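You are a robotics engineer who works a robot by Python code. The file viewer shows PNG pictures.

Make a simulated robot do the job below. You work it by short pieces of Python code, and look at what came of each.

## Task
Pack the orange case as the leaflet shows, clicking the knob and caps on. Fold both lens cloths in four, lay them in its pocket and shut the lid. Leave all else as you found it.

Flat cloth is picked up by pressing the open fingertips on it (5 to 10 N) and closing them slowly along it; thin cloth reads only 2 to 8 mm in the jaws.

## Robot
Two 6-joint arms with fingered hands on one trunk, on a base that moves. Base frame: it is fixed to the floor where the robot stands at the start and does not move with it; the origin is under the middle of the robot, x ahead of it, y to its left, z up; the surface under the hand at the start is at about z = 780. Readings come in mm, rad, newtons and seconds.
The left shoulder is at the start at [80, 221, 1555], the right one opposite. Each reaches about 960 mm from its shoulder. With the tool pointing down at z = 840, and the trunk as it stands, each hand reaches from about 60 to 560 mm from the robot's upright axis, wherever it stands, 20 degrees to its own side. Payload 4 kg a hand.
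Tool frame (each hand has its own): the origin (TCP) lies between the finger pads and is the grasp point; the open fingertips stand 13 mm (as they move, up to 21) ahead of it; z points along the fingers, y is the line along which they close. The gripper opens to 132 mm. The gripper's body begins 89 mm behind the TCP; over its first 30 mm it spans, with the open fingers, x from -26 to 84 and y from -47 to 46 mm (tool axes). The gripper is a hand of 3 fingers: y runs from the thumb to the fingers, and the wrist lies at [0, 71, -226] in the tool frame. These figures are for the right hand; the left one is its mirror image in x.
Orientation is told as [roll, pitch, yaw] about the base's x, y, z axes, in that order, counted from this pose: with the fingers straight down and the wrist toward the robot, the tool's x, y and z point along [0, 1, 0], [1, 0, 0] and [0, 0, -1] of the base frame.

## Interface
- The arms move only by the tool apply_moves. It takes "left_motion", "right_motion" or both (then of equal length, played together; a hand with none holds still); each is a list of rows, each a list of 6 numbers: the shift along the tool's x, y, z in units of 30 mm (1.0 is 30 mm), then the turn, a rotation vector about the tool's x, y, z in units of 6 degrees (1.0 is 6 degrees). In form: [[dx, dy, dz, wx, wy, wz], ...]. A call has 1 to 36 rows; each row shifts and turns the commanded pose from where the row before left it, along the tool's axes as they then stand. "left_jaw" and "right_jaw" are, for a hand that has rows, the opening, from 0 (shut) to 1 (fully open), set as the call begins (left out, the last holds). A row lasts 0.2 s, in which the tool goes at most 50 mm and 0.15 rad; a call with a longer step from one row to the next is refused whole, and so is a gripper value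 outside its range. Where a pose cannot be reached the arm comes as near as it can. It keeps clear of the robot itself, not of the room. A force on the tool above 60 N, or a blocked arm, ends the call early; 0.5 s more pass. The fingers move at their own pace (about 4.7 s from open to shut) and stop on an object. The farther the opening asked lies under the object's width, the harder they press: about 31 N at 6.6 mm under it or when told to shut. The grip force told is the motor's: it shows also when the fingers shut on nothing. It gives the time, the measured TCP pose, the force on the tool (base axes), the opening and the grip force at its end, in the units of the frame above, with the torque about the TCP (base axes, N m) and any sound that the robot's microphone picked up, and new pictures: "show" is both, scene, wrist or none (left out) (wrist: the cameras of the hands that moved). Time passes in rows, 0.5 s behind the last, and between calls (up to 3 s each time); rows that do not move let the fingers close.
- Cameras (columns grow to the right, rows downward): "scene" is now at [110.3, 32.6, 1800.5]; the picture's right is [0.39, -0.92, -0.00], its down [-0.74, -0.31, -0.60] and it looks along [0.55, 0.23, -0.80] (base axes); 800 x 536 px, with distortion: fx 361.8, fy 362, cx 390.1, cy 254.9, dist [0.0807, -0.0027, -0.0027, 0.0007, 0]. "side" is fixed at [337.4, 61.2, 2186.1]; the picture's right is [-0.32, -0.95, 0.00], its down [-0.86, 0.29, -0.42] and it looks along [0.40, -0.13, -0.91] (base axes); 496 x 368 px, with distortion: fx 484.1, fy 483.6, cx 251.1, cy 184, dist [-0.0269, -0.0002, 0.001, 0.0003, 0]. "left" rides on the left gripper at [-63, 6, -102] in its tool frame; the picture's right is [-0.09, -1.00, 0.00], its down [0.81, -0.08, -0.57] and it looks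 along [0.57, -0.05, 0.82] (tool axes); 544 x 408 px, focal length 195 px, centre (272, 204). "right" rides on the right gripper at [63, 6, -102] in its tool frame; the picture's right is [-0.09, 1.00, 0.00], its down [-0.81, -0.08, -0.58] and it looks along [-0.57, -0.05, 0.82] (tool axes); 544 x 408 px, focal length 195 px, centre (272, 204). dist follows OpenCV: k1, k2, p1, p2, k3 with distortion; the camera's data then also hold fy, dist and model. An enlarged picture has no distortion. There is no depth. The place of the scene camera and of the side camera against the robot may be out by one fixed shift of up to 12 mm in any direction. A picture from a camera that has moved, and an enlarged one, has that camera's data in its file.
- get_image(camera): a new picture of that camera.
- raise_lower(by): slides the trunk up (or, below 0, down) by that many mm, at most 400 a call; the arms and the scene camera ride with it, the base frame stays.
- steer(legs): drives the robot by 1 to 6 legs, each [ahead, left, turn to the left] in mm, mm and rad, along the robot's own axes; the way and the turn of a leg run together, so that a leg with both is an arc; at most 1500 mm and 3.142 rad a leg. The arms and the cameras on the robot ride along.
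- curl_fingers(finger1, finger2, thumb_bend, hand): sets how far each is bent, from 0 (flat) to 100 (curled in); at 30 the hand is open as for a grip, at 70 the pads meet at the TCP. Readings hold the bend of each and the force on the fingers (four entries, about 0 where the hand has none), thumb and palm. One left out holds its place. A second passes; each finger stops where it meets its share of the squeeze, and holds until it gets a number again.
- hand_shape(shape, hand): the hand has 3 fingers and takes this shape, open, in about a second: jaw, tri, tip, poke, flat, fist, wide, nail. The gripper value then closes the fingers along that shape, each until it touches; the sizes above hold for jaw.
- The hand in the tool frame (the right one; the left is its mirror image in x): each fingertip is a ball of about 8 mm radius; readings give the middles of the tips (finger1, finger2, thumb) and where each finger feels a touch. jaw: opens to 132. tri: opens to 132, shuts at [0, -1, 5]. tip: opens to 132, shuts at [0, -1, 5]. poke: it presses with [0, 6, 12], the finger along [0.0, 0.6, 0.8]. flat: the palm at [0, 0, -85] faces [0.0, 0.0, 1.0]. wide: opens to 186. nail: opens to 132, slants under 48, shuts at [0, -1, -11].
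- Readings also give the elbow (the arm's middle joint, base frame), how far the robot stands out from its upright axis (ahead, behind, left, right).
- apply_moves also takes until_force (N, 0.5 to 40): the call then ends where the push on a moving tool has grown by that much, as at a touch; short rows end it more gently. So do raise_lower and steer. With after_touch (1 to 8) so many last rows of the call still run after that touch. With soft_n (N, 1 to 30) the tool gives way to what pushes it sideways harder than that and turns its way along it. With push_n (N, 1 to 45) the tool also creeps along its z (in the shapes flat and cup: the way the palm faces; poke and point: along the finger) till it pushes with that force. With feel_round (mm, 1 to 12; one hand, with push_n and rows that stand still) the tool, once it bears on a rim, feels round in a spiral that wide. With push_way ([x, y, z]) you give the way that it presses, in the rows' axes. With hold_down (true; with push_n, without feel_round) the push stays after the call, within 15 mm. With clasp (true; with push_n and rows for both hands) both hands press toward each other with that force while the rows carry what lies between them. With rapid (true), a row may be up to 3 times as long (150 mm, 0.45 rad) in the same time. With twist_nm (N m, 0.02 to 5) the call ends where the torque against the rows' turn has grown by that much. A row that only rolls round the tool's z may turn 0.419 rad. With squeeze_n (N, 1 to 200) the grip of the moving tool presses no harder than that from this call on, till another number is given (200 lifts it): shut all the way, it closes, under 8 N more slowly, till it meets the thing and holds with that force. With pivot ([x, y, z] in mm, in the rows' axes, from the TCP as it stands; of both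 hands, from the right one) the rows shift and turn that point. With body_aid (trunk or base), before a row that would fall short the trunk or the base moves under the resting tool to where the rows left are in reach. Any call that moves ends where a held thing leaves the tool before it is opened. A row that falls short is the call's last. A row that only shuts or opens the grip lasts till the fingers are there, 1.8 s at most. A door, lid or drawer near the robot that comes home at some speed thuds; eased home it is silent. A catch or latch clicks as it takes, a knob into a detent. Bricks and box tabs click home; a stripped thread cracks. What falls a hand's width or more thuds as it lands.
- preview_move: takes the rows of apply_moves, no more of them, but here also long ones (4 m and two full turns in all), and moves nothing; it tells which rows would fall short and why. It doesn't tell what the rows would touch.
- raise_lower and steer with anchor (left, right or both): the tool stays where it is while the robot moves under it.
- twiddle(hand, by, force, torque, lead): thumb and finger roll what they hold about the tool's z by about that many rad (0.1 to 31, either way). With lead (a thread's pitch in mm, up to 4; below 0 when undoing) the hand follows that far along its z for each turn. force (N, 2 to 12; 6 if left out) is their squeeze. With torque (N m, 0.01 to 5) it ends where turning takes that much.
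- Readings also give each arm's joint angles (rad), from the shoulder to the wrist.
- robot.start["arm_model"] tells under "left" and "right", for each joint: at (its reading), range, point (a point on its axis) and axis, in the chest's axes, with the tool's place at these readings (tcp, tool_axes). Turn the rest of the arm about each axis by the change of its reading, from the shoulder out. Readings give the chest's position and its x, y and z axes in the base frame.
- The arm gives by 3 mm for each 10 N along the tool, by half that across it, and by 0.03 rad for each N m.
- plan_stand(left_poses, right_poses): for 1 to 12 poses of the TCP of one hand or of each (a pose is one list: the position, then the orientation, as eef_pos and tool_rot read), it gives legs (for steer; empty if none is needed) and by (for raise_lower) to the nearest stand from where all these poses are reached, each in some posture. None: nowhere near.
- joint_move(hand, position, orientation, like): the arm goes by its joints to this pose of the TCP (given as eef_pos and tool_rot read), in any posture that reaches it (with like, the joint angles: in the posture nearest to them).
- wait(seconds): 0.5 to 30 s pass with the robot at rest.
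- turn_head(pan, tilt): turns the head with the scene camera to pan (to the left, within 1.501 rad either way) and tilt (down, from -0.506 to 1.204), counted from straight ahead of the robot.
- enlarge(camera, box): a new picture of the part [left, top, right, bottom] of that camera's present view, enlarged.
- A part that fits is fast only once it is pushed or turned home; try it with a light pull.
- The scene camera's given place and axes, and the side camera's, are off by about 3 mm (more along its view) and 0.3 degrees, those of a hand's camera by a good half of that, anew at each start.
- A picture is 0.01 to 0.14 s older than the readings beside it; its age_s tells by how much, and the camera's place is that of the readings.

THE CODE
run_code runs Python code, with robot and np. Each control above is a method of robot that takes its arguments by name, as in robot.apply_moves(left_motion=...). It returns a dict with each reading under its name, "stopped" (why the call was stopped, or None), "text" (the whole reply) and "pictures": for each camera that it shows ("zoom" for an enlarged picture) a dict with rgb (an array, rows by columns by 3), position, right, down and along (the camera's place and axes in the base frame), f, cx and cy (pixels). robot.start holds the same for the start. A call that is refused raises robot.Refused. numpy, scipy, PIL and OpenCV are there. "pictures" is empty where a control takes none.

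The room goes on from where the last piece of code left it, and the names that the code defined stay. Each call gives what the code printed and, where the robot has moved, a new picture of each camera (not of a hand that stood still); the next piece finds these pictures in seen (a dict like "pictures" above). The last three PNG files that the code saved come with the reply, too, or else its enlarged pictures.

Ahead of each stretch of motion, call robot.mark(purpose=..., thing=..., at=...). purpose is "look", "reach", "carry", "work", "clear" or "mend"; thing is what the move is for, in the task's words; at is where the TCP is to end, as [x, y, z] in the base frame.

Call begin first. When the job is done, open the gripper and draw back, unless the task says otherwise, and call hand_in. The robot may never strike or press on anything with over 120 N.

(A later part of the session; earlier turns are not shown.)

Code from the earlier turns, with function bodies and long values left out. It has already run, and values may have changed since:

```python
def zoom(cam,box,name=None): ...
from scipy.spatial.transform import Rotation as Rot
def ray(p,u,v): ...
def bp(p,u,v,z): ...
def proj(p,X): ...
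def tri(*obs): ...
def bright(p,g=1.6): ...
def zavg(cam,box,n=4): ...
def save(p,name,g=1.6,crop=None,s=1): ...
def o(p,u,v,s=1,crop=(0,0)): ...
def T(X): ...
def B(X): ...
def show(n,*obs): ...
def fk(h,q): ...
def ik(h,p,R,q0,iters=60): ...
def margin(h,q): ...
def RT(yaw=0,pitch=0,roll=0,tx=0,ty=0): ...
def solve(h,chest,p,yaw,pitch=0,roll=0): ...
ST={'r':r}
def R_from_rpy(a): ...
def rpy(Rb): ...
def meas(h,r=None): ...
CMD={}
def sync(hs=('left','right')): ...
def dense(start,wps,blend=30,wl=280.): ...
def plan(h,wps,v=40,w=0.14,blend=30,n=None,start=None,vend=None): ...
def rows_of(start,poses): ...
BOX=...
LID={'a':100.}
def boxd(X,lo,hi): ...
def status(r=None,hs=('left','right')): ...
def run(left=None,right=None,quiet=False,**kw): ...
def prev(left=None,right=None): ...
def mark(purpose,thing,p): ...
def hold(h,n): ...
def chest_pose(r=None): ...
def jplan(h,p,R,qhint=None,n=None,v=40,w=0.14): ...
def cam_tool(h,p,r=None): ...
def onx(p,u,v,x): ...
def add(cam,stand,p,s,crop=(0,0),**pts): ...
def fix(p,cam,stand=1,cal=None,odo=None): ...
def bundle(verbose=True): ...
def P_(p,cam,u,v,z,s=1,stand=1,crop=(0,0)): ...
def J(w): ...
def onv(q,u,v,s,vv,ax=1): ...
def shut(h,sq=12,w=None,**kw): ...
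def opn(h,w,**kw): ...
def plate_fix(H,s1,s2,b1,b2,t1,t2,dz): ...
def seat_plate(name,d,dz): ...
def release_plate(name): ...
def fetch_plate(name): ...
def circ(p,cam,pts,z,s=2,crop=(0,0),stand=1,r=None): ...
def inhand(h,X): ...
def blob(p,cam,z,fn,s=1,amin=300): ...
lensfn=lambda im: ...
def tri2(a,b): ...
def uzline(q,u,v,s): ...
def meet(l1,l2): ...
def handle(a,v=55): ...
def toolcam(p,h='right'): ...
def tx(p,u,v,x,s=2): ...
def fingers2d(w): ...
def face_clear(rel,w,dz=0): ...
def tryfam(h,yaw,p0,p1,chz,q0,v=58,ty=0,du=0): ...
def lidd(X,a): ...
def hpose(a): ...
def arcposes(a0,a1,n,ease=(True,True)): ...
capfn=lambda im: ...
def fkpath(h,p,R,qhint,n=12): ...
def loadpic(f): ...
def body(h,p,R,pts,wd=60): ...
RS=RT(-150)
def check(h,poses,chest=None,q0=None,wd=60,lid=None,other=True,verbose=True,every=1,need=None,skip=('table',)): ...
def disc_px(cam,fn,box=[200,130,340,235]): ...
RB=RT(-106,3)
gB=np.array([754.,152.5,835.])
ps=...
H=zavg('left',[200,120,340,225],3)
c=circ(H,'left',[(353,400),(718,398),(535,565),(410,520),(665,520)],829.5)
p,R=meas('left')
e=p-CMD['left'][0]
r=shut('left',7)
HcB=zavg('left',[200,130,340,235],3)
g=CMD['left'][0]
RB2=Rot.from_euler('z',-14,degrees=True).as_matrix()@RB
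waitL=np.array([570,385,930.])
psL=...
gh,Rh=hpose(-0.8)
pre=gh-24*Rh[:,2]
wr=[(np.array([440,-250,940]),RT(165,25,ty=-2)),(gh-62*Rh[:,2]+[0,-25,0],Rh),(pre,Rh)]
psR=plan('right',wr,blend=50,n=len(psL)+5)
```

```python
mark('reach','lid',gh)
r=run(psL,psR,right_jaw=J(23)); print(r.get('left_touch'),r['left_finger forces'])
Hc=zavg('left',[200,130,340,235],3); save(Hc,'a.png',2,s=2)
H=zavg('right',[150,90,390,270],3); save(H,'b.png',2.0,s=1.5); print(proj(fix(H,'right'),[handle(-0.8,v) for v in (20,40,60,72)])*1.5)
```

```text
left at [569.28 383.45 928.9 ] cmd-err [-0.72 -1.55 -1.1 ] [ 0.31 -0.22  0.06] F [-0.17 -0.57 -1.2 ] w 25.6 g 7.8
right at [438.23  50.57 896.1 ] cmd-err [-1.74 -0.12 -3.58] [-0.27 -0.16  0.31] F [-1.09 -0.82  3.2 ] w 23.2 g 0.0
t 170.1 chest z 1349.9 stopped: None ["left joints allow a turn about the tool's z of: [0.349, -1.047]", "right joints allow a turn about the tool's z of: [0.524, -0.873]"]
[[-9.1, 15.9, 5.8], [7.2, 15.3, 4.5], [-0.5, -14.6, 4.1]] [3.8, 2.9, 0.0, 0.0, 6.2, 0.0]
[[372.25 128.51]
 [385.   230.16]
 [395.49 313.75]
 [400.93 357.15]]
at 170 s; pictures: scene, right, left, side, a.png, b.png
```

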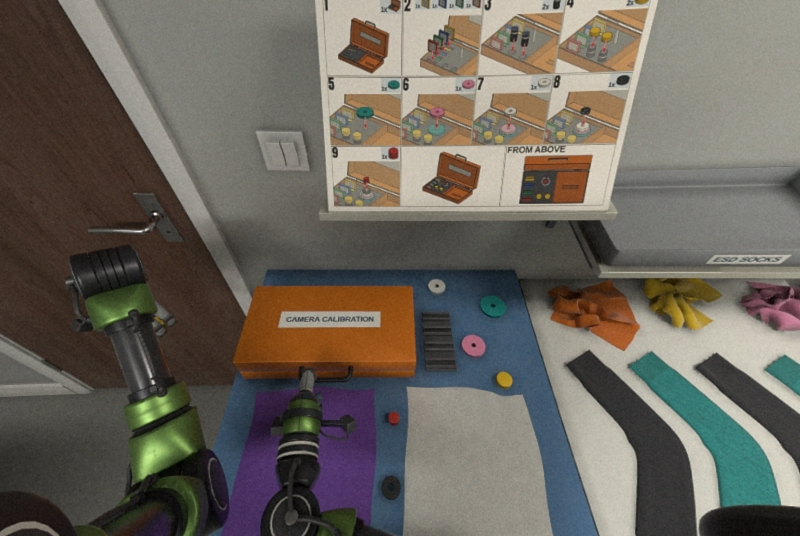

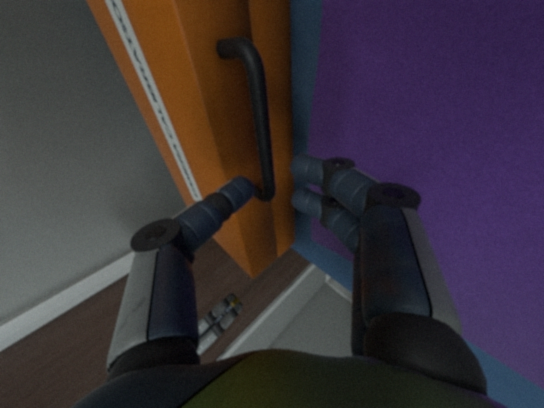

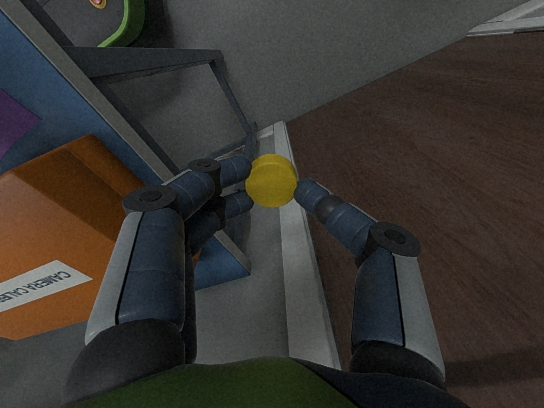

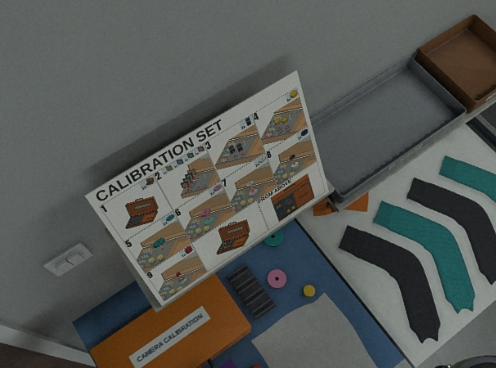

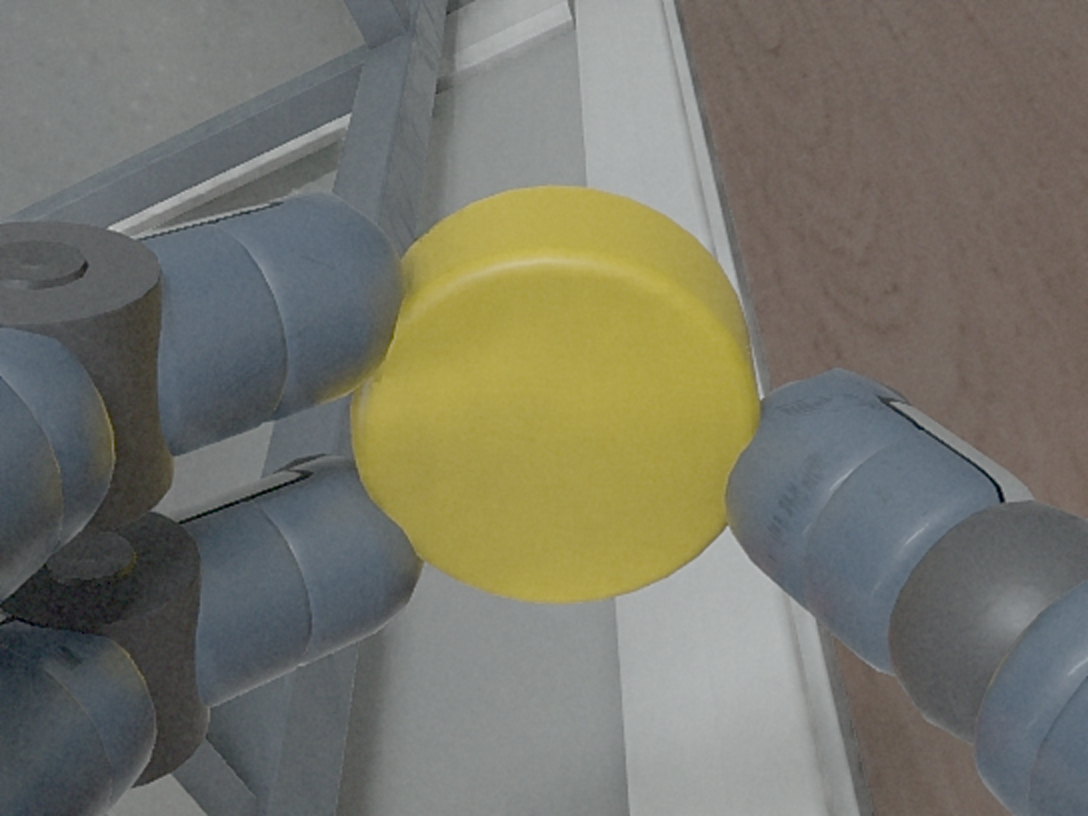

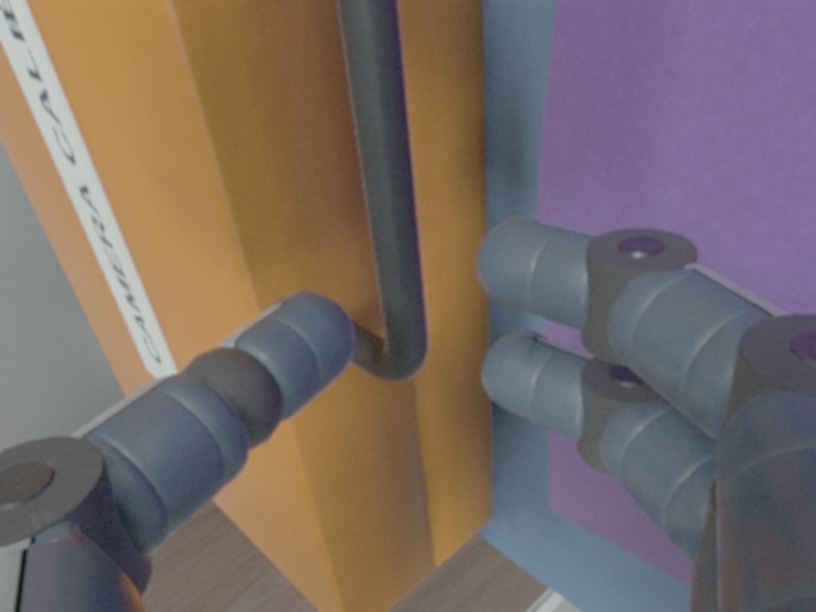

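```python
sync(['right']); gh,Rh=hpose(-1.0); gh=gh+1.0*Rh[:,2]
r=run(right=plan('right',[(gh,Rh)],v=10),until_force=6)
r=shut('right',12); print(r['right_fingertips'],r['right_finger forces'],r['left_gripper_width'],r['left_grasp_force'])
mark('work','lid',hpose(99.4)[0])
r=run(right=[hpose(a) for a in (0,1,2,3,4.2,5.5,7)],until_force=18); print(r['right_fingertips'],r['right_finger forces'])
```

```text
right at [457.59  53.05 882.2 ] cmd-err [-0.52  0.14  0.25] [-0.37 -0.15 -0.19] F [-1.4  -0.83  2.2 ] w 23.2 g 0.0
t 171.6 chest z 1349.9 stopped: None ["right joints allow a turn about the tool's z of: [0.698, -0.873]"]
right at [457.86  52.55 881.9 ] cmd-err [-0.25 -0.36 -0.05] [-0.37 -0.04 -0.19] F [-0.23 -0.77  3.2 ] w 5.2 g 12.3
t 173.3 chest z 1349.9 stopped: None ["right joints allow a turn about the tool's z of: [0.698, -0.873]"]
[[12.0, 8.2, 5.8], [-12.5, 10.0, 4.9], [-0.3, -11.9, 4.0]] [6.2, 5.5, 0.1, 0.1, 12.0, 0.0] 26.4 6.6
right at [462.98  52.56 912.3 ] cmd-err [ 0.05 -0.29 -0.67] [0.1  0.05 0.02] F [ 0.18  0.26 -1.3 ] w 4.8 g 11.7
t 175.2 chest z 1349.8 stopped: None ["right joints allow a turn about the tool's z of: [0.698, -0.873]"]
[[12.1, 9.5, 5.6], [-12.5, 10.0, 4.9], [-0.3, -11.9, 4.0]] [6.8, 5.7, 0.0, 0.1, 10.5, 0.0]
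at 175 s; pictures: scene, right, side
```

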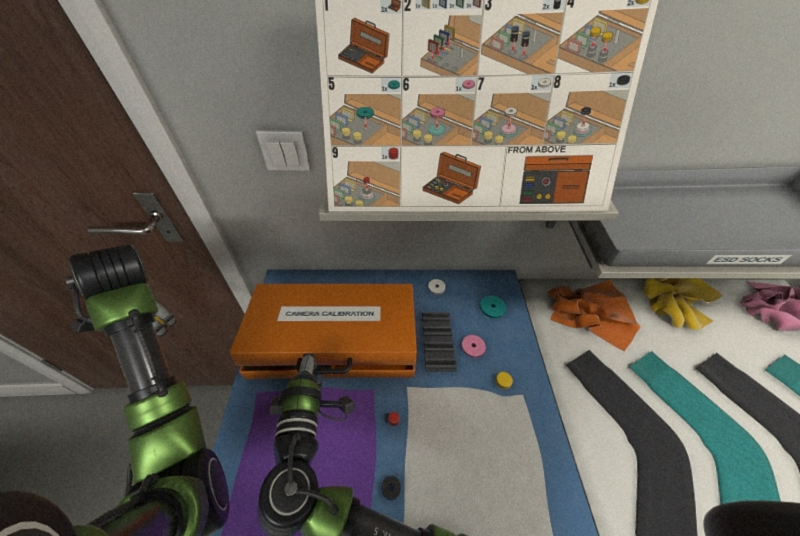

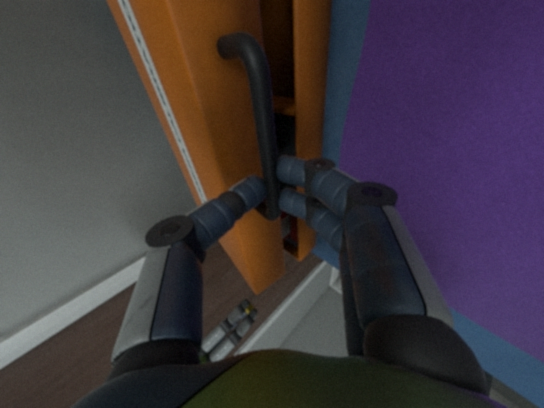

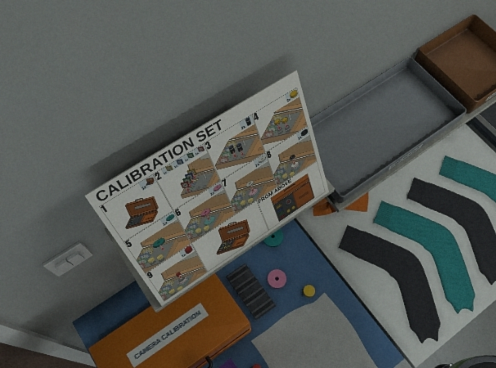

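```python
ps=arcposes(7,95,16); check('right',ps,wd=8,lid=-90,need=8,skip=('table','lid'))
r=run(right=ps,squeeze_n=9); print(r['right_fingertips'],r['right_finger forces'])
r=run(right=[hpose(a) for a in (96.3,97.5,98.6,99.5)],until_force=4); print(r['right_fingertips'],r['right_finger forces'])
```

```text
right 16 rows; ikerr 0.0 margin 0.61 dq 0.08 {'shelf': (16, 'adapter'), 'brk2': (7, 'cam'), 'other': (22, 'wrist')} q [-0.79  0.59  0.    1.49 -1.05 -1.08 -2.36]
Traceback (most recent call last):
  File "code82", line 2, in <module>
    ps=arcposes(7,95,16); check('right',ps,wd=8,lid=-90,need=8,skip=('table','lid'))
                          ~~~~~^^^^^^^^^^^^^^^^^^^^^^^^^^^^^^^^^^^^^^^^^^^^^^^^^^^^^
  File "code71", line 18, in check
    if need is not None: assert ee<0.01 and mm>0.02 and all(v[0]>=need for k,v in best.items() if k not in skip),'clearance'
                                ^^^^^^^^^^^^^^^^^^^^^^^^^^^^^^^^^^^^^^^^^^^^^^^^^^^^^^^^^^^^^^^^^^^^^^^^^^^^^^^^
AssertionError: clearance
at 175 s; pictures: none, as the robot has not moved
```

```python
r=run(right=ps,squeeze_n=9); print(r['right_fingertips'],r['right_finger forces'])
r=run(right=[hpose(a) for a in (96.3,97.5,98.6,99.5)],until_force=4); print(r['right_fingertips'],r['right_finger forces'])
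```

```text
right at [ 724.16   53.57 1077.6 ] cmd-err [-0.33  0.35  3.41] [ 0.12 -0.16  0.2 ] F [-0.79  1.18  5.9 ] w 4.4 g 5.0
t 178.8 chest z 1349.9 stopped: None ["right joints allow a turn about the tool's z of: [1.571, -0.349]"]
[[12.1, 7.2, 4.9], [-12.7, 8.2, 4.7], [-0.3, -11.9, 4.0]] [2.0, 2.5, 0.0, 0.0, 5.5, 0.0]
right at [ 736.41   53.3  1076.3 ] cmd-err [-4.88  0.06  6.48] [ 0.02 -0.32  0.11] F [-3.7  -0.13  2.5 ] w 5.2 g 4.8
t 180.3 chest z 1349.8 stopped: stopped in row 4 (right hand): the force on the tool changed by as much as was asked; the commanded pose now lies on the row's line, as far along as the tool got ["right joints allow a turn about the tool's z of: [1.571, -0.349]", "stopped in row 4 (right hand): the force on the tool changed by as much as was asked; the commanded pose now lies on the row's line, as far along as the tool got"]
[[12.1, 8.5, 4.7], [-11.6, 10.0, 4.8], [0.1, -10.3, 3.2]] [2.5, 2.3, 0.0, 0.0, 3.0, 0.0]
at 180 s; pictures: scene, right, side
```

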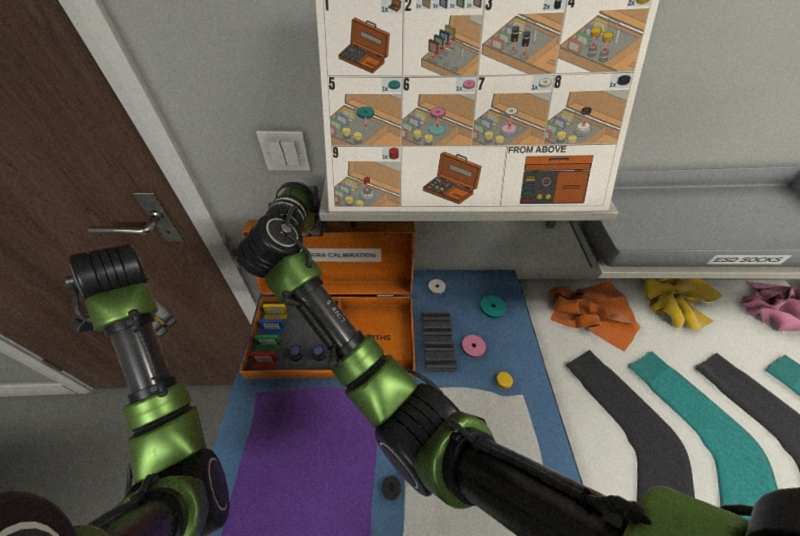

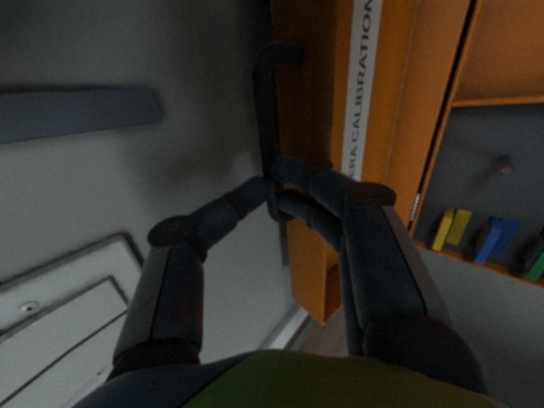

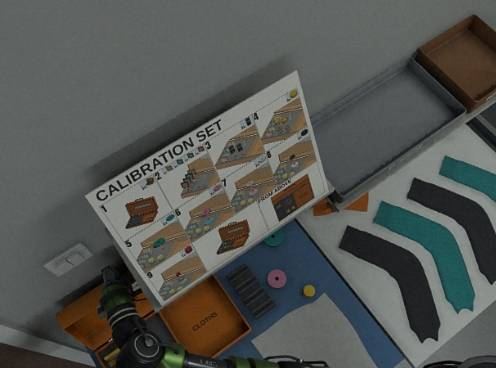

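```python
LID['a']=99.4; ZT=819.5; BOX['table']=([200,-442,790],[796,240,ZT]); BOX['case']=([488,-152,ZT],[677,218,857])
p,R=CMD['right']; gA2=np.array([487.,-343.,835.]); RA2=RT(155)
psR=plan('right',[(p-16*R[:,2],R),(np.array([685,66,1090]),RT(180,48,ty=7)),(np.array([600,40,1030]),RT(180,32,ty=3)),(np.array([500,-270,930]),RT(165,6)),(gA2+[0,0,42],RA2),(gA2+[0,0,20],RA2)],blend=40)
check('right',psR,wd=30)
RC=Rot.from_euler('z',-52,degrees=True).as_matrix()@RB
hovL=np.array([533.,107.5,903.])
psL=plan('left',[(np.array([545,200,935]),Rot.from_euler('z',-40,degrees=True).as_matrix()@RB),(hovL+[0,0,18],RC),(hovL,RC)],blend=40,v=30); check('left',psL,wd=28,other=False)
psL2=hold('left',len(psR)-len(psL))+psL; print(len(psR),len(psL))
def pair_clear(a,b):
    cp,cR=chest_pose(); qs={h:np.array(ST['r'][h+'_joint angles']) for h in('left','right')}; m=1e9
    N=max(len(a),len(b)); a=a+[a[-1]]*(N-len(a)); b=b+[b[-1]]*(N-len(b))
    for x,y in zip(a,b):
        Bd=[]
        for h,(p,R) in(('left',x),('right',y)):
            qs[h],_=ik(h,cR.T@(p-cp),cR.T@R,qs[h]); Bd.append(body(h,p,R,fk(h,qs[h])[2]@cR.T+cp,40))
        m=min(m,(np.linalg.norm(Bd[0][0][:,None]-Bd[1][0][None],axis=2)-Bd[0][1][:,None]-Bd[1][1][None]).min())
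    print('arms clear by',round(m)); return m
pair_clear(psL2,psR)
```

```text
right 17 rows; ikerr 0.0 margin 0.22 dq 0.12 {'table': (19, 'tip'), 'shelf': (14, 'cam'), 'brk2': (5, 'cam'), 'lid': (11, 'tip')} q [-0.02 -0.2   0.    2.19 -0.29 -1.36 -2.72]
left 12 rows; ikerr 0.0 margin 0.25 dq 0.07 {'case': (29, 'tip')} q [-0.1  -0.05  0.    2.19 -0.28 -1.48 -2.71]
17 12
arms clear by 111
at 180 s; pictures: none, as the robot has not moved
```

```python
psR=plan('right',[(p-14*R[:,2],R),(np.array([688,72,1088]),RT(180,48,ty=7)),(np.array([600,50,1025]),RT(180,32,ty=3)),(np.array([500,-270,930]),RT(165,6)),(gA2+[0,0,42],RA2),(gA2+[0,0,20],RA2)],blend=36)
check('right',psR,wd=24,need=6); psL2=hold('left',len(psR)-len(psL))+psL
mark('clear','lid',p-20*R[:,2]); opn('right',21,quiet=True)
run(right=psR[:3],quiet=True)
mark('carry','cap',hovL-[0,0,33]); r=run(psL2[3:],psR[3:],right_jaw=J(46))
H=zavg('left',[200,115,340,220],3); save(H,'a.png',2,s=2)
HR=zavg('right',[200,120,340,225],3); save(HR,'b.png',2,s=2)
```

```text
right 18 rows; ikerr 0.0 margin 0.22 dq 0.11 {'table': (20, 'tip'), 'shelf': (15, 'cam'), 'brk2': (6, 'cam'), 'lid': (11, 'tip')} q [-0.02 -0.2   0.    2.19 -0.29 -1.36 -2.72]
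left at [532.41 105.98 901.  ] cmd-err [-0.59 -1.52 -2.  ] [ 0.32 -0.28  0.19] F [ 0.27 -0.82  0.  ] w 27.2 g 6.7
right at [ 488.06 -343.33  852.2 ] cmd-err [ 1.06 -0.33 -2.8 ] [ 0.3   0.11 -0.02] F [ 0.28  0.23 -0.3 ] w 46.8 g 0.1
t 187.3 chest z 1349.9 stopped: None ["left joints allow a turn about the tool's z of: [0.175, -1.047]", "right joints allow a turn about the tool's z of: [1.047, -0.175]"]
at 187 s; pictures: scene, right, left, side, a.png, b.png
```

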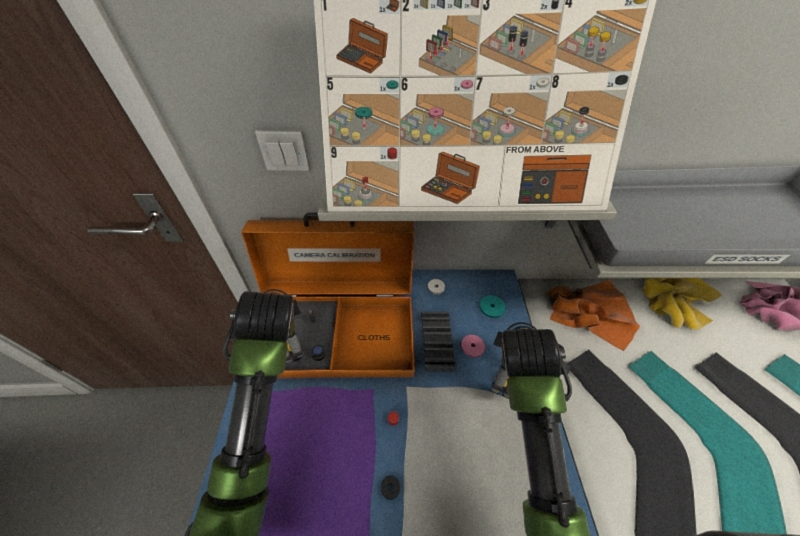

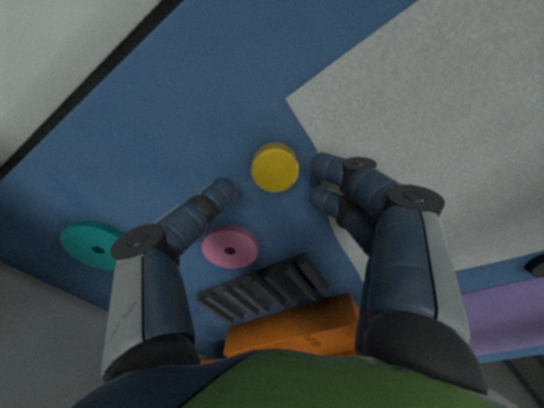

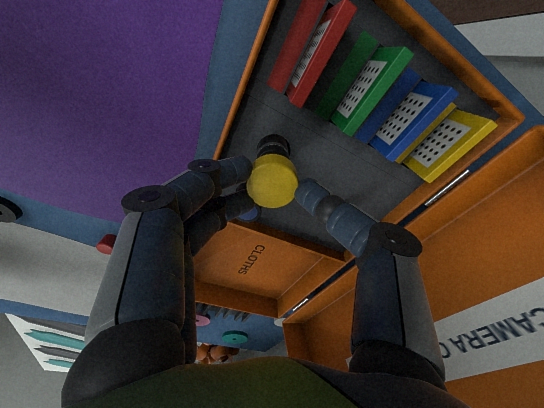

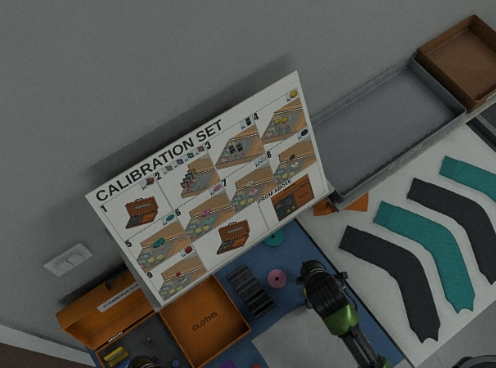

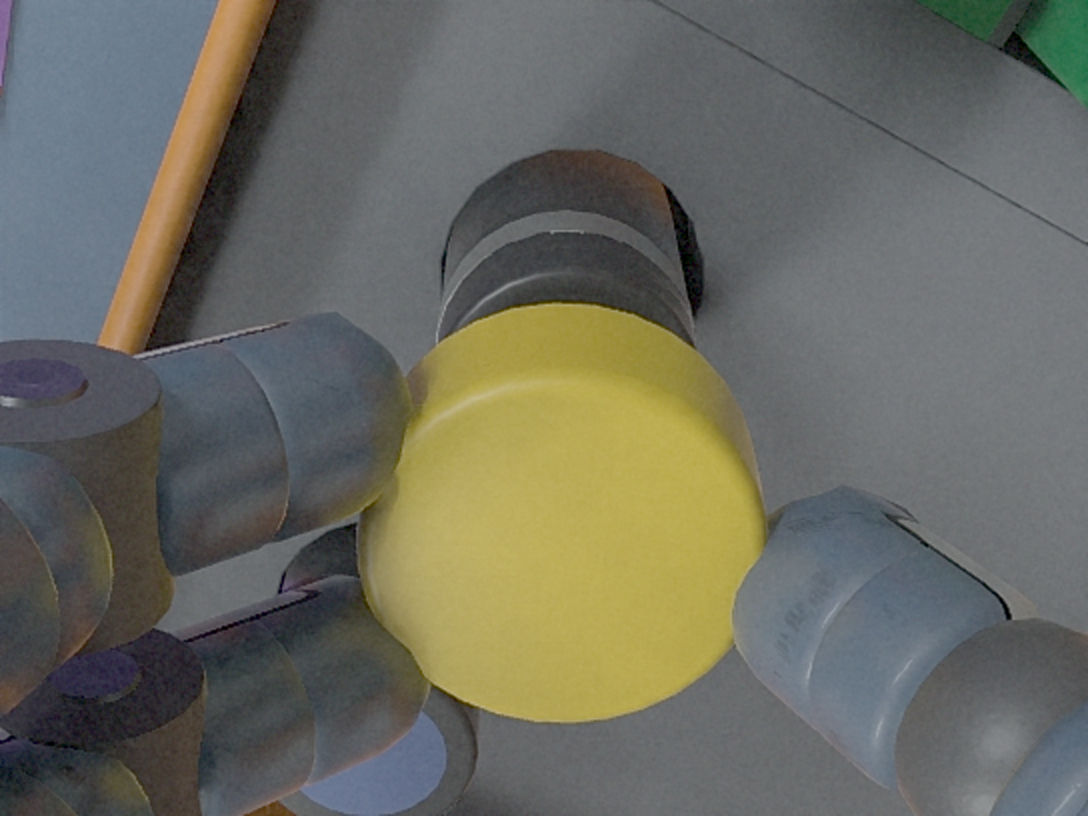

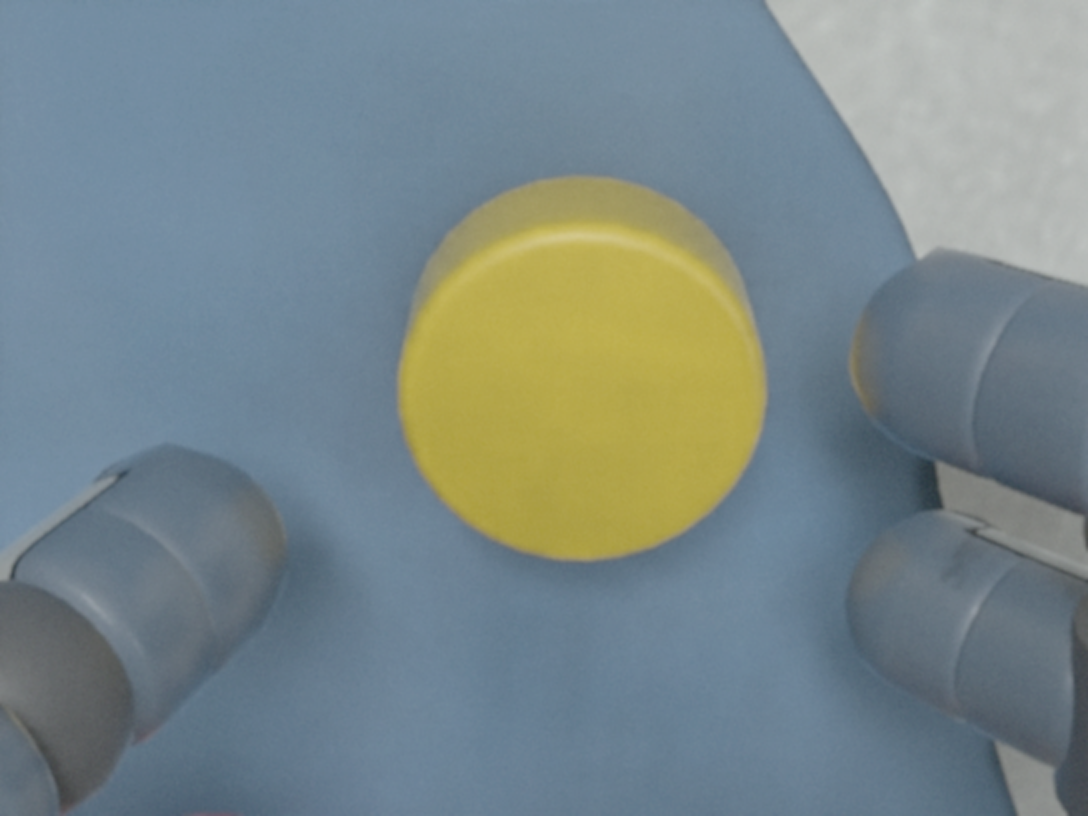

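```python
z=meas('left')[0][2]
hole=circ(H,'left',[(442,275),(452,222),(480,185),(545,151),(600,149),(640,163),(690,215),(705,275)],840.5)
band=circ(H,'left',[(441,300),(460,262),(500,226),(565,209),(630,226),(675,268)],853)
lt=circ(H,'left',[(475,308),(510,284),(560,271),(620,279),(670,315)],864,r=12.6)
cb=circ(H,'left',[(410,372),(450,335),(500,311),(560,303),(620,310),(690,343),(735,400)],z-18.5,r=16.6)
ct=circ(H,'left',[(358,535),(565,722),(470,702),(680,692),(765,535)],z-5.3)
cA=circ(HR,'right',[(398,392),(768,392),(580,561),(455,515),(710,515)],829.5)
print(meas('left')[0])
```

```text
centre [534.25 108.59] dia 28.97 res 0.12 z 840.5
centre [533.55 107.43] dia 26.41 res 0.04 z 853
centre [534.25 106.52] dia 25.2 res 0.05 z 864
centre [533.03 106.93] dia 33.2 res 0.1 z 882.5
centre [533.   106.56] dia 33.36 res 0.21 z 895.7
centre [ 484.24 -343.88] dia 33.31 res 0.06 z 829.5
[532.41 105.98 901.  ]
at 187 s; pictures: none, as the robot has not moved
```

```python
p0=CMD['left'][0]; d=np.array([0.9,0.3,0]); mark('work','cap',[533,106,870])
r=run(left=plan('left',[(p0+d+[0,0,-14],RC),(p0+d+[0,0,-36],RC)],v=4.5,blend=0),until_force=6,squeeze_n=14); print(r.get('left_touch'),r['left_finger forces'])
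H=zavg('left',[200,115,340,220],3); save(H,'a.png',2,s=2)
```

```text
left at [534.14 106.51 875.9 ] cmd-err [ 0.24 -1.29  8.9 ] [ 0.28 -0.17  0.19] F [ 0.38 -1.16  1.4 ] w 26.4 g 13.8
t 189.6 chest z 1349.8 stopped: stopped in row 9 (left hand): the force on the tool changed by as much as was asked; the commanded pose now lies on the row's line, as far along as the tool got ["left joints allow a turn about the tool's z of: [0.175, -1.047]", "stopped in row 9 (left hand): the force on the tool changed by as much as was asked; the commanded pose now lies on the row's line, as far along as the tool got"]
[[-8.6, 16.8, 4.0], [7.1, 15.3, 4.3], [-1.5, -14.0, 3.0]] [7.7, 6.7, 0.1, 0.0, 12.4, 0.0]
at 190 s; pictures: scene, left, side, a.png
```

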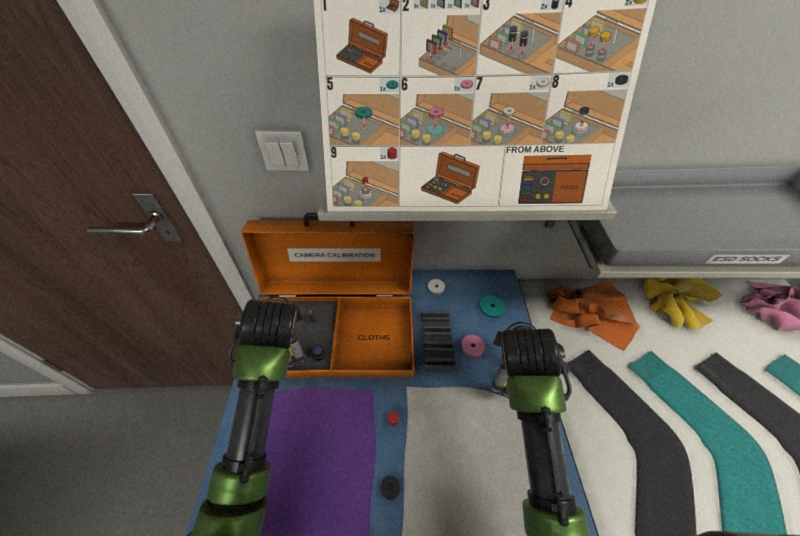

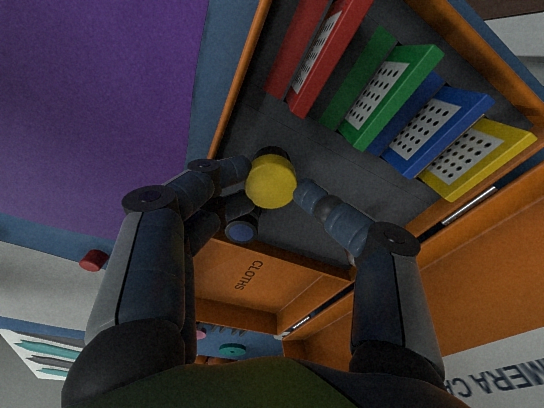

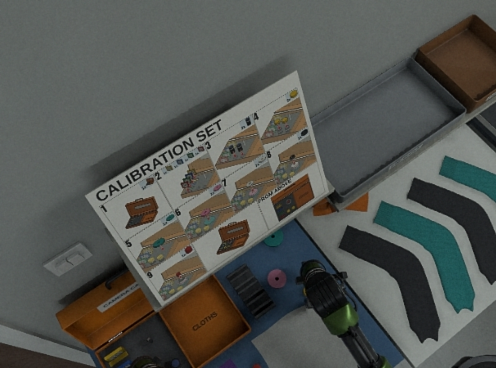

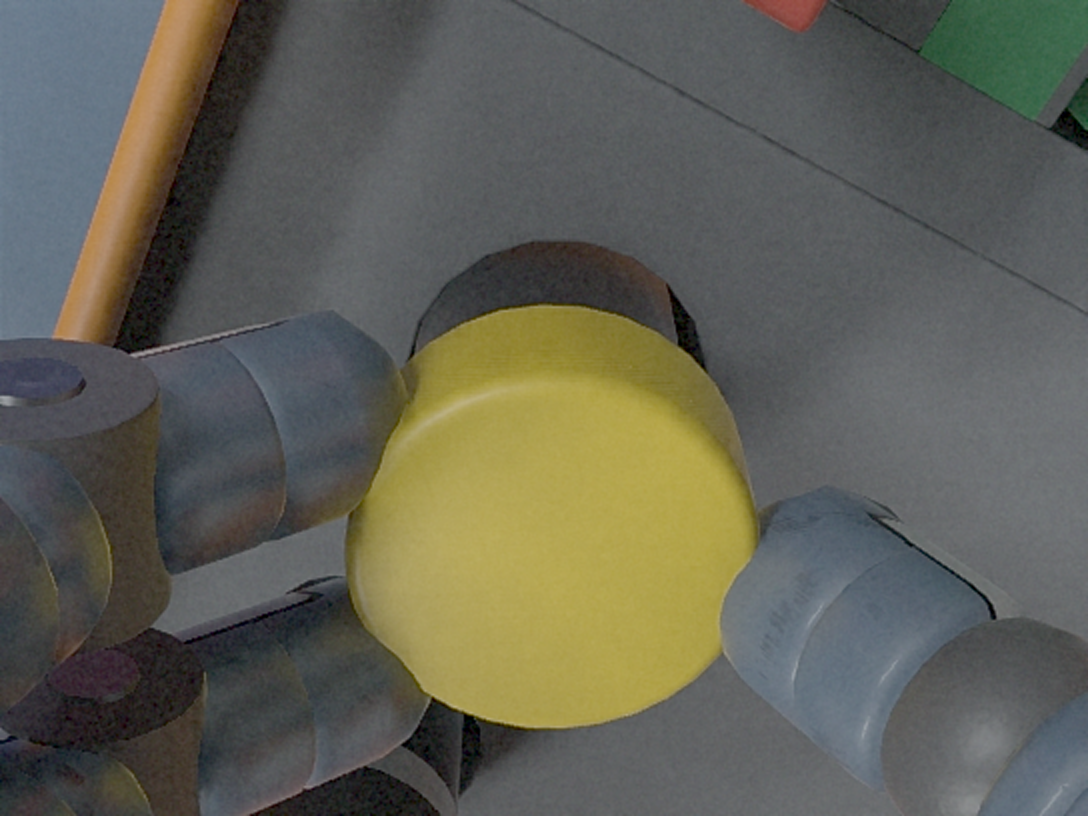

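```python
p0=CMD['left'][0]; RCm=CMD['left'][1]
r=run(left=[(p0+[0,0,-1.5*i],RCm) for i in range(1,10)],until_force=24,squeeze_n=26); print(r.get('left_touch'),r['left_finger forces'])
H=zavg('left',[200,115,340,220],3); save(H,'a.png',2,s=2)
```

```text
left at [534.3  105.31 870.3 ] cmd-err [ 0.16 -1.2   7.9 ] [ 0.05 -0.41 -0.12] F [ 0.19 -3.51 17.9 ] w 28.0 g 26.3
t 191.8 chest z 1350.0 stopped: None ["left joints allow a turn about the tool's z of: [0.175, -1.047]", 'heard: snap']
[[-10.5, 15.8, 3.8], [8.2, 13.6, 1.8], [-0.9, -14.5, 1.7]] [16.5, 12.7, 0.0, 0.1, 27.1, 0.1]
at 192 s; pictures: scene, left, side, a.png
```

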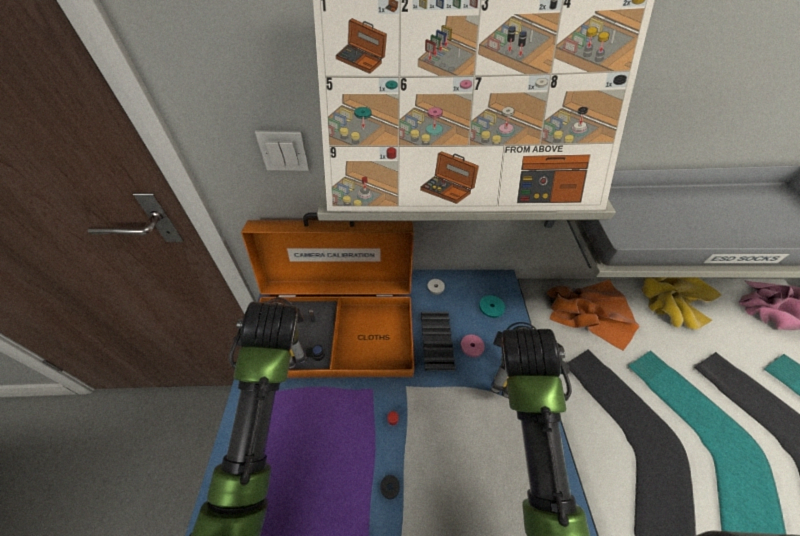

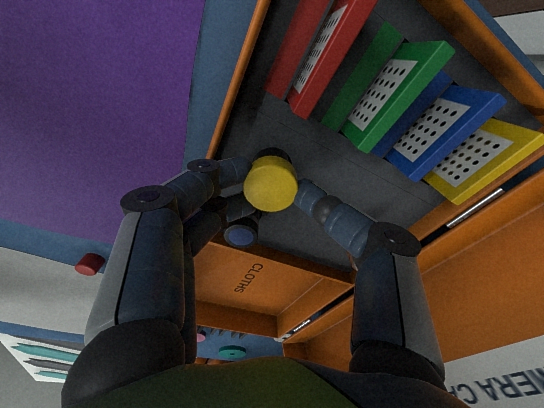

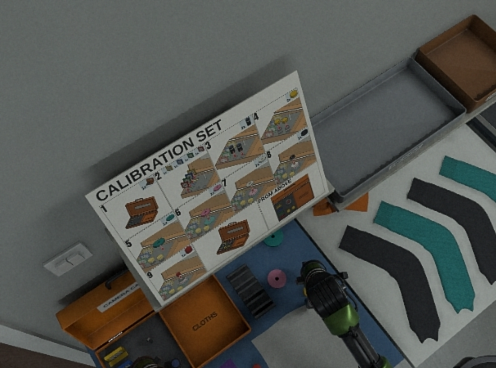

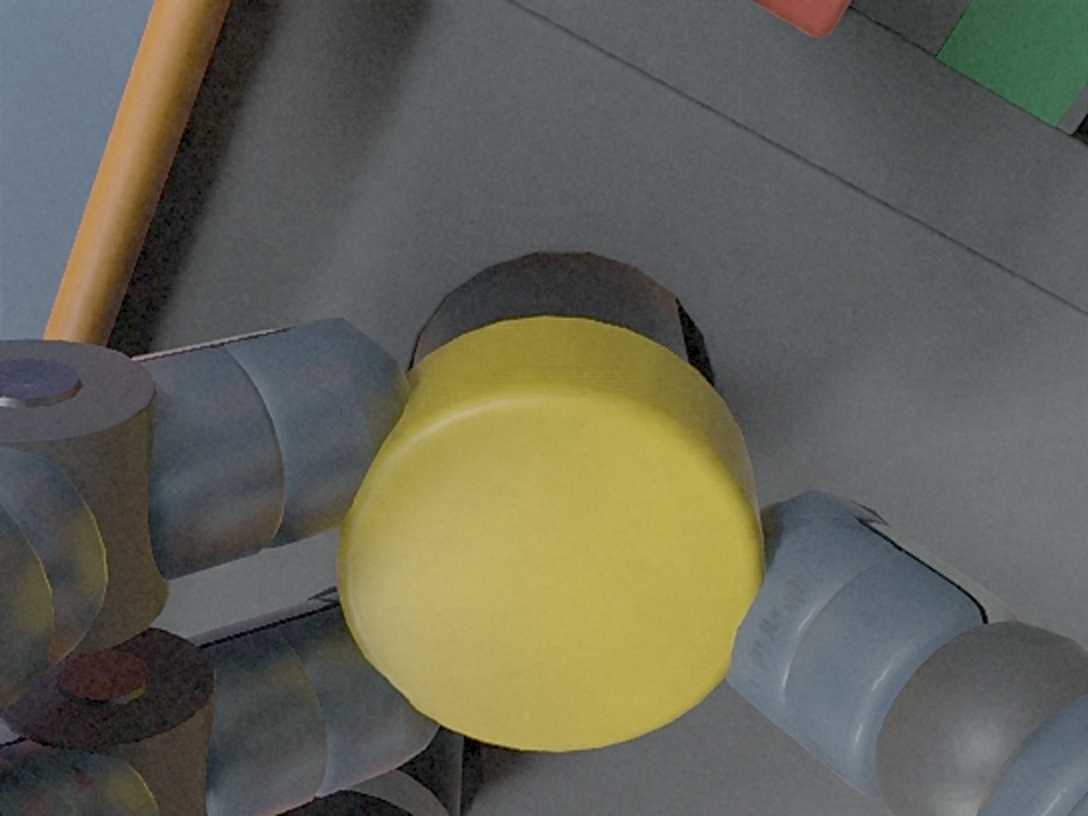

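```python
pm=meas('left')[0]; top=np.array([p0[0],p0[1]-0.6,pm[2]+10])
r=run(left=plan('left',[(top,RCm)],v=7),squeeze_n=10); print(r['left_finger forces'])
H=zavg('left',[200,115,340,220],3); save(H,'a.png',2.4,s=2)
```

```text
left at [533.1  106.19 879.7 ] cmd-err [-1.04  0.29 -0.6 ] [ 0.04 -0.11 -0.  ] F [ 1.33 -0.09 -2.  ] w 27.2 g 6.7
t 193.1 chest z 1349.8 stopped: None ["left joints allow a turn about the tool's z of: [0.175, -1.047]"]
[5.2, 4.3, 0.1, 0.0, 7.3, 0.1]
at 193 s; pictures: scene, left, side, a.png
```

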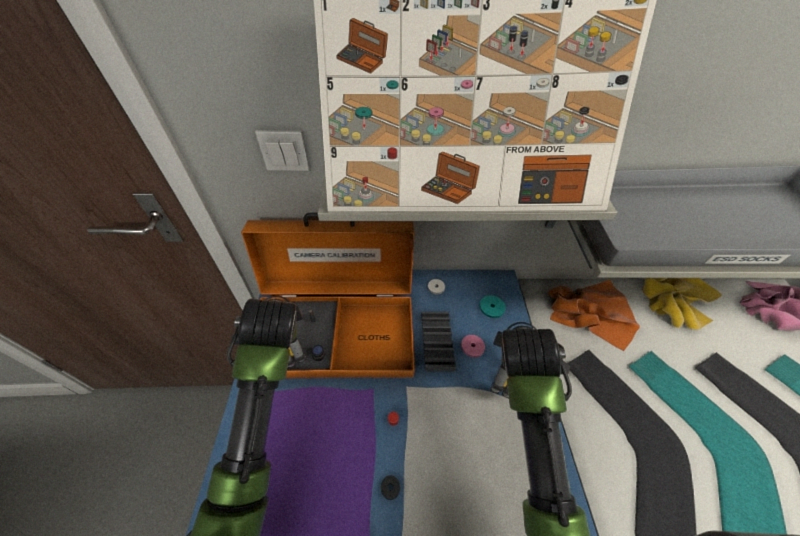

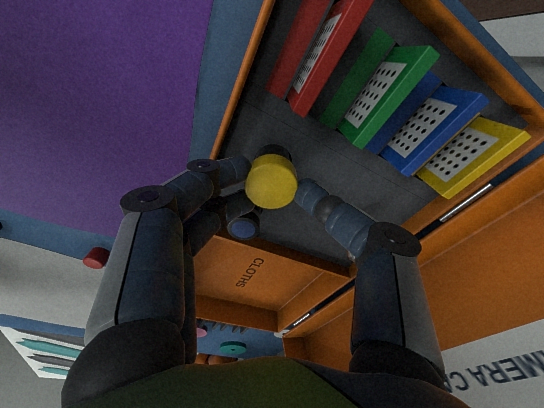

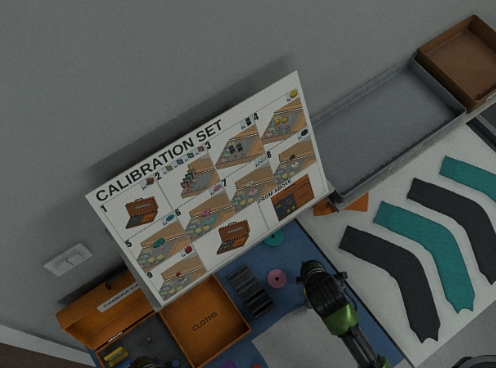

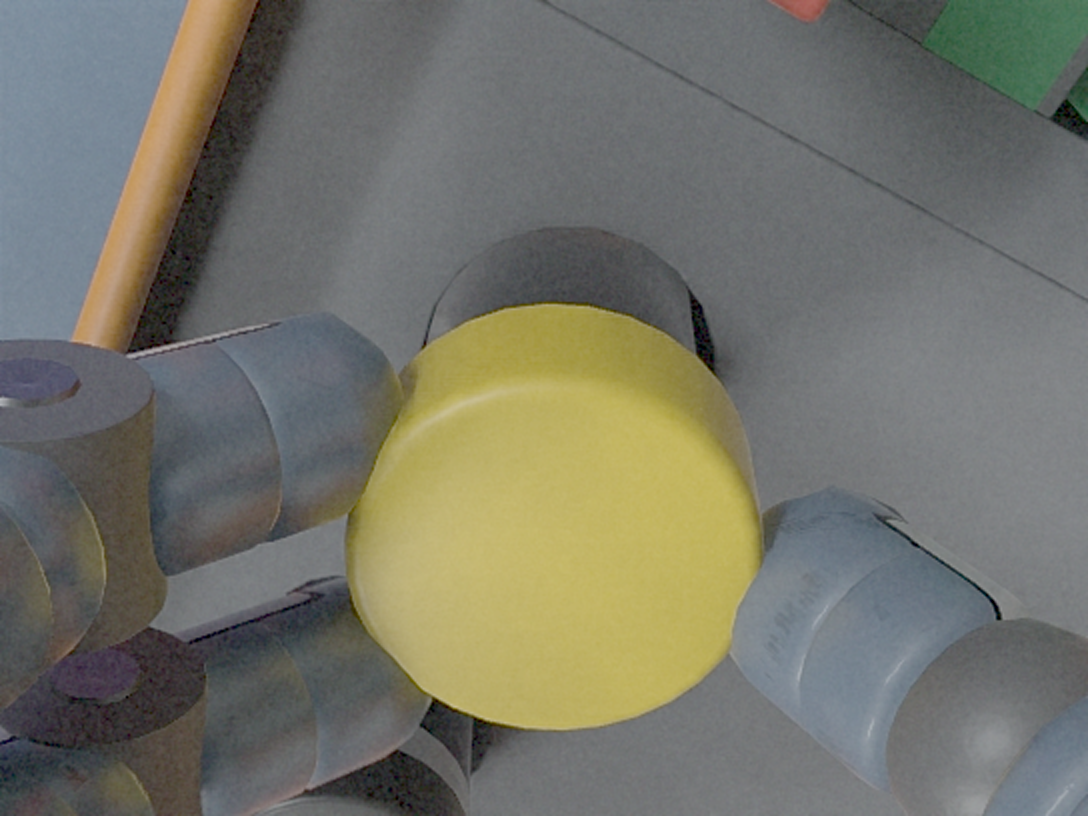

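```python
p1=CMD['left'][0]
r=run(left=plan('left',[(p1+[0.5,0,-12],RCm)],v=4),until_force=4)
p=CMD['left'][0]; parkL=np.array([500,400,930.]); mark('clear','cap',parkL); opn('left',38,quiet=True)
psL=plan('left',[(p+[0,0,50],RCm),(parkL,RT(-110,10))],blend=40); check('left',psL,wd=38,need=5,skip=('table','case'))
run(left=psL,quiet=True)
pm,_=meas('right'); e=pm-CMD['right'][0]
g=np.r_[cA[:2],832.]-RA2@[-0.4,1.8,0]; mark('reach','cap',g)
r=run(right=plan('right',[(g-e+[0,0,10],RA2),(g-e,RA2)],v=5,blend=0),until_force=3)
r=shut('right',8); print(r.get('right_touch'),r['right_finger forces']); assert 22<r['right_gripper_width']<34
zA=meas('right')[0][2]
Z9=zavg('scene',[245,295,345,375],3); save(Z9,'a.png',1.8,s=1.5)
```

```text
left at [533.68 106.02 873.1 ] cmd-err [-0.96  0.11  4.8 ] [-0.  0. -0.] F [0.44 0.08 0.3 ] w 26.8 g 8.7
t 194.8 chest z 1349.8 stopped: stopped in row 5 (left hand): the force on the tool changed by as much as was asked; the commanded pose now lies on the row's line, as far along as the tool got ["left joints allow a turn about the tool's z of: [0.175, -1.047]", "stopped in row 5 (left hand): the force on the tool changed by as much as was asked; the commanded pose now lies on the row's line, as far along as the tool got"]
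left 11 rows; ikerr 0.0 margin 0.28 dq 0.09 {'case': (17, 'tip')} q [ 0.61  0.09  0.    2.1  -0.3  -1.47 -2.55]
right at [ 485.34 -344.38  834.8 ] cmd-err [0.87 0.86 0.2 ] [ 0.2   0.16 -0.02] F [-0.21 -0.35  0.6 ] w 46.8 g 0.1
t 201.5 chest z 1349.8 stopped: stopped in row 6 (right hand): the force on the tool changed by as much as was asked; the commanded pose now lies on the row's line, as far along as the tool got ["right joints allow a turn about the tool's z of: [1.222, -0.175]", "stopped in row 6 (right hand): the force on the tool changed by as much as was asked; the commanded pose now lies on the row's line, as far along as the tool got"]
right at [ 485.29 -344.89  835.2 ] cmd-err [-0.05 -0.51  0.4 ] [-0.05 -0.1  -0.  ] F [ 0.17 -0.47  0.4 ] w 27.2 g 7.9
t 203.2 chest z 1349.9 stopped: None ["right joints allow a turn about the tool's z of: [1.222, -0.175]"]
[[8.6, 16.7, 4.9], [-7.8, 16.7, 4.7], [0.6, -14.6, 4.3]] [3.6, 3.5, 0.0, 0.1, 6.8, 0.0]
at 203 s; pictures: scene, right, left, side, a.png
```

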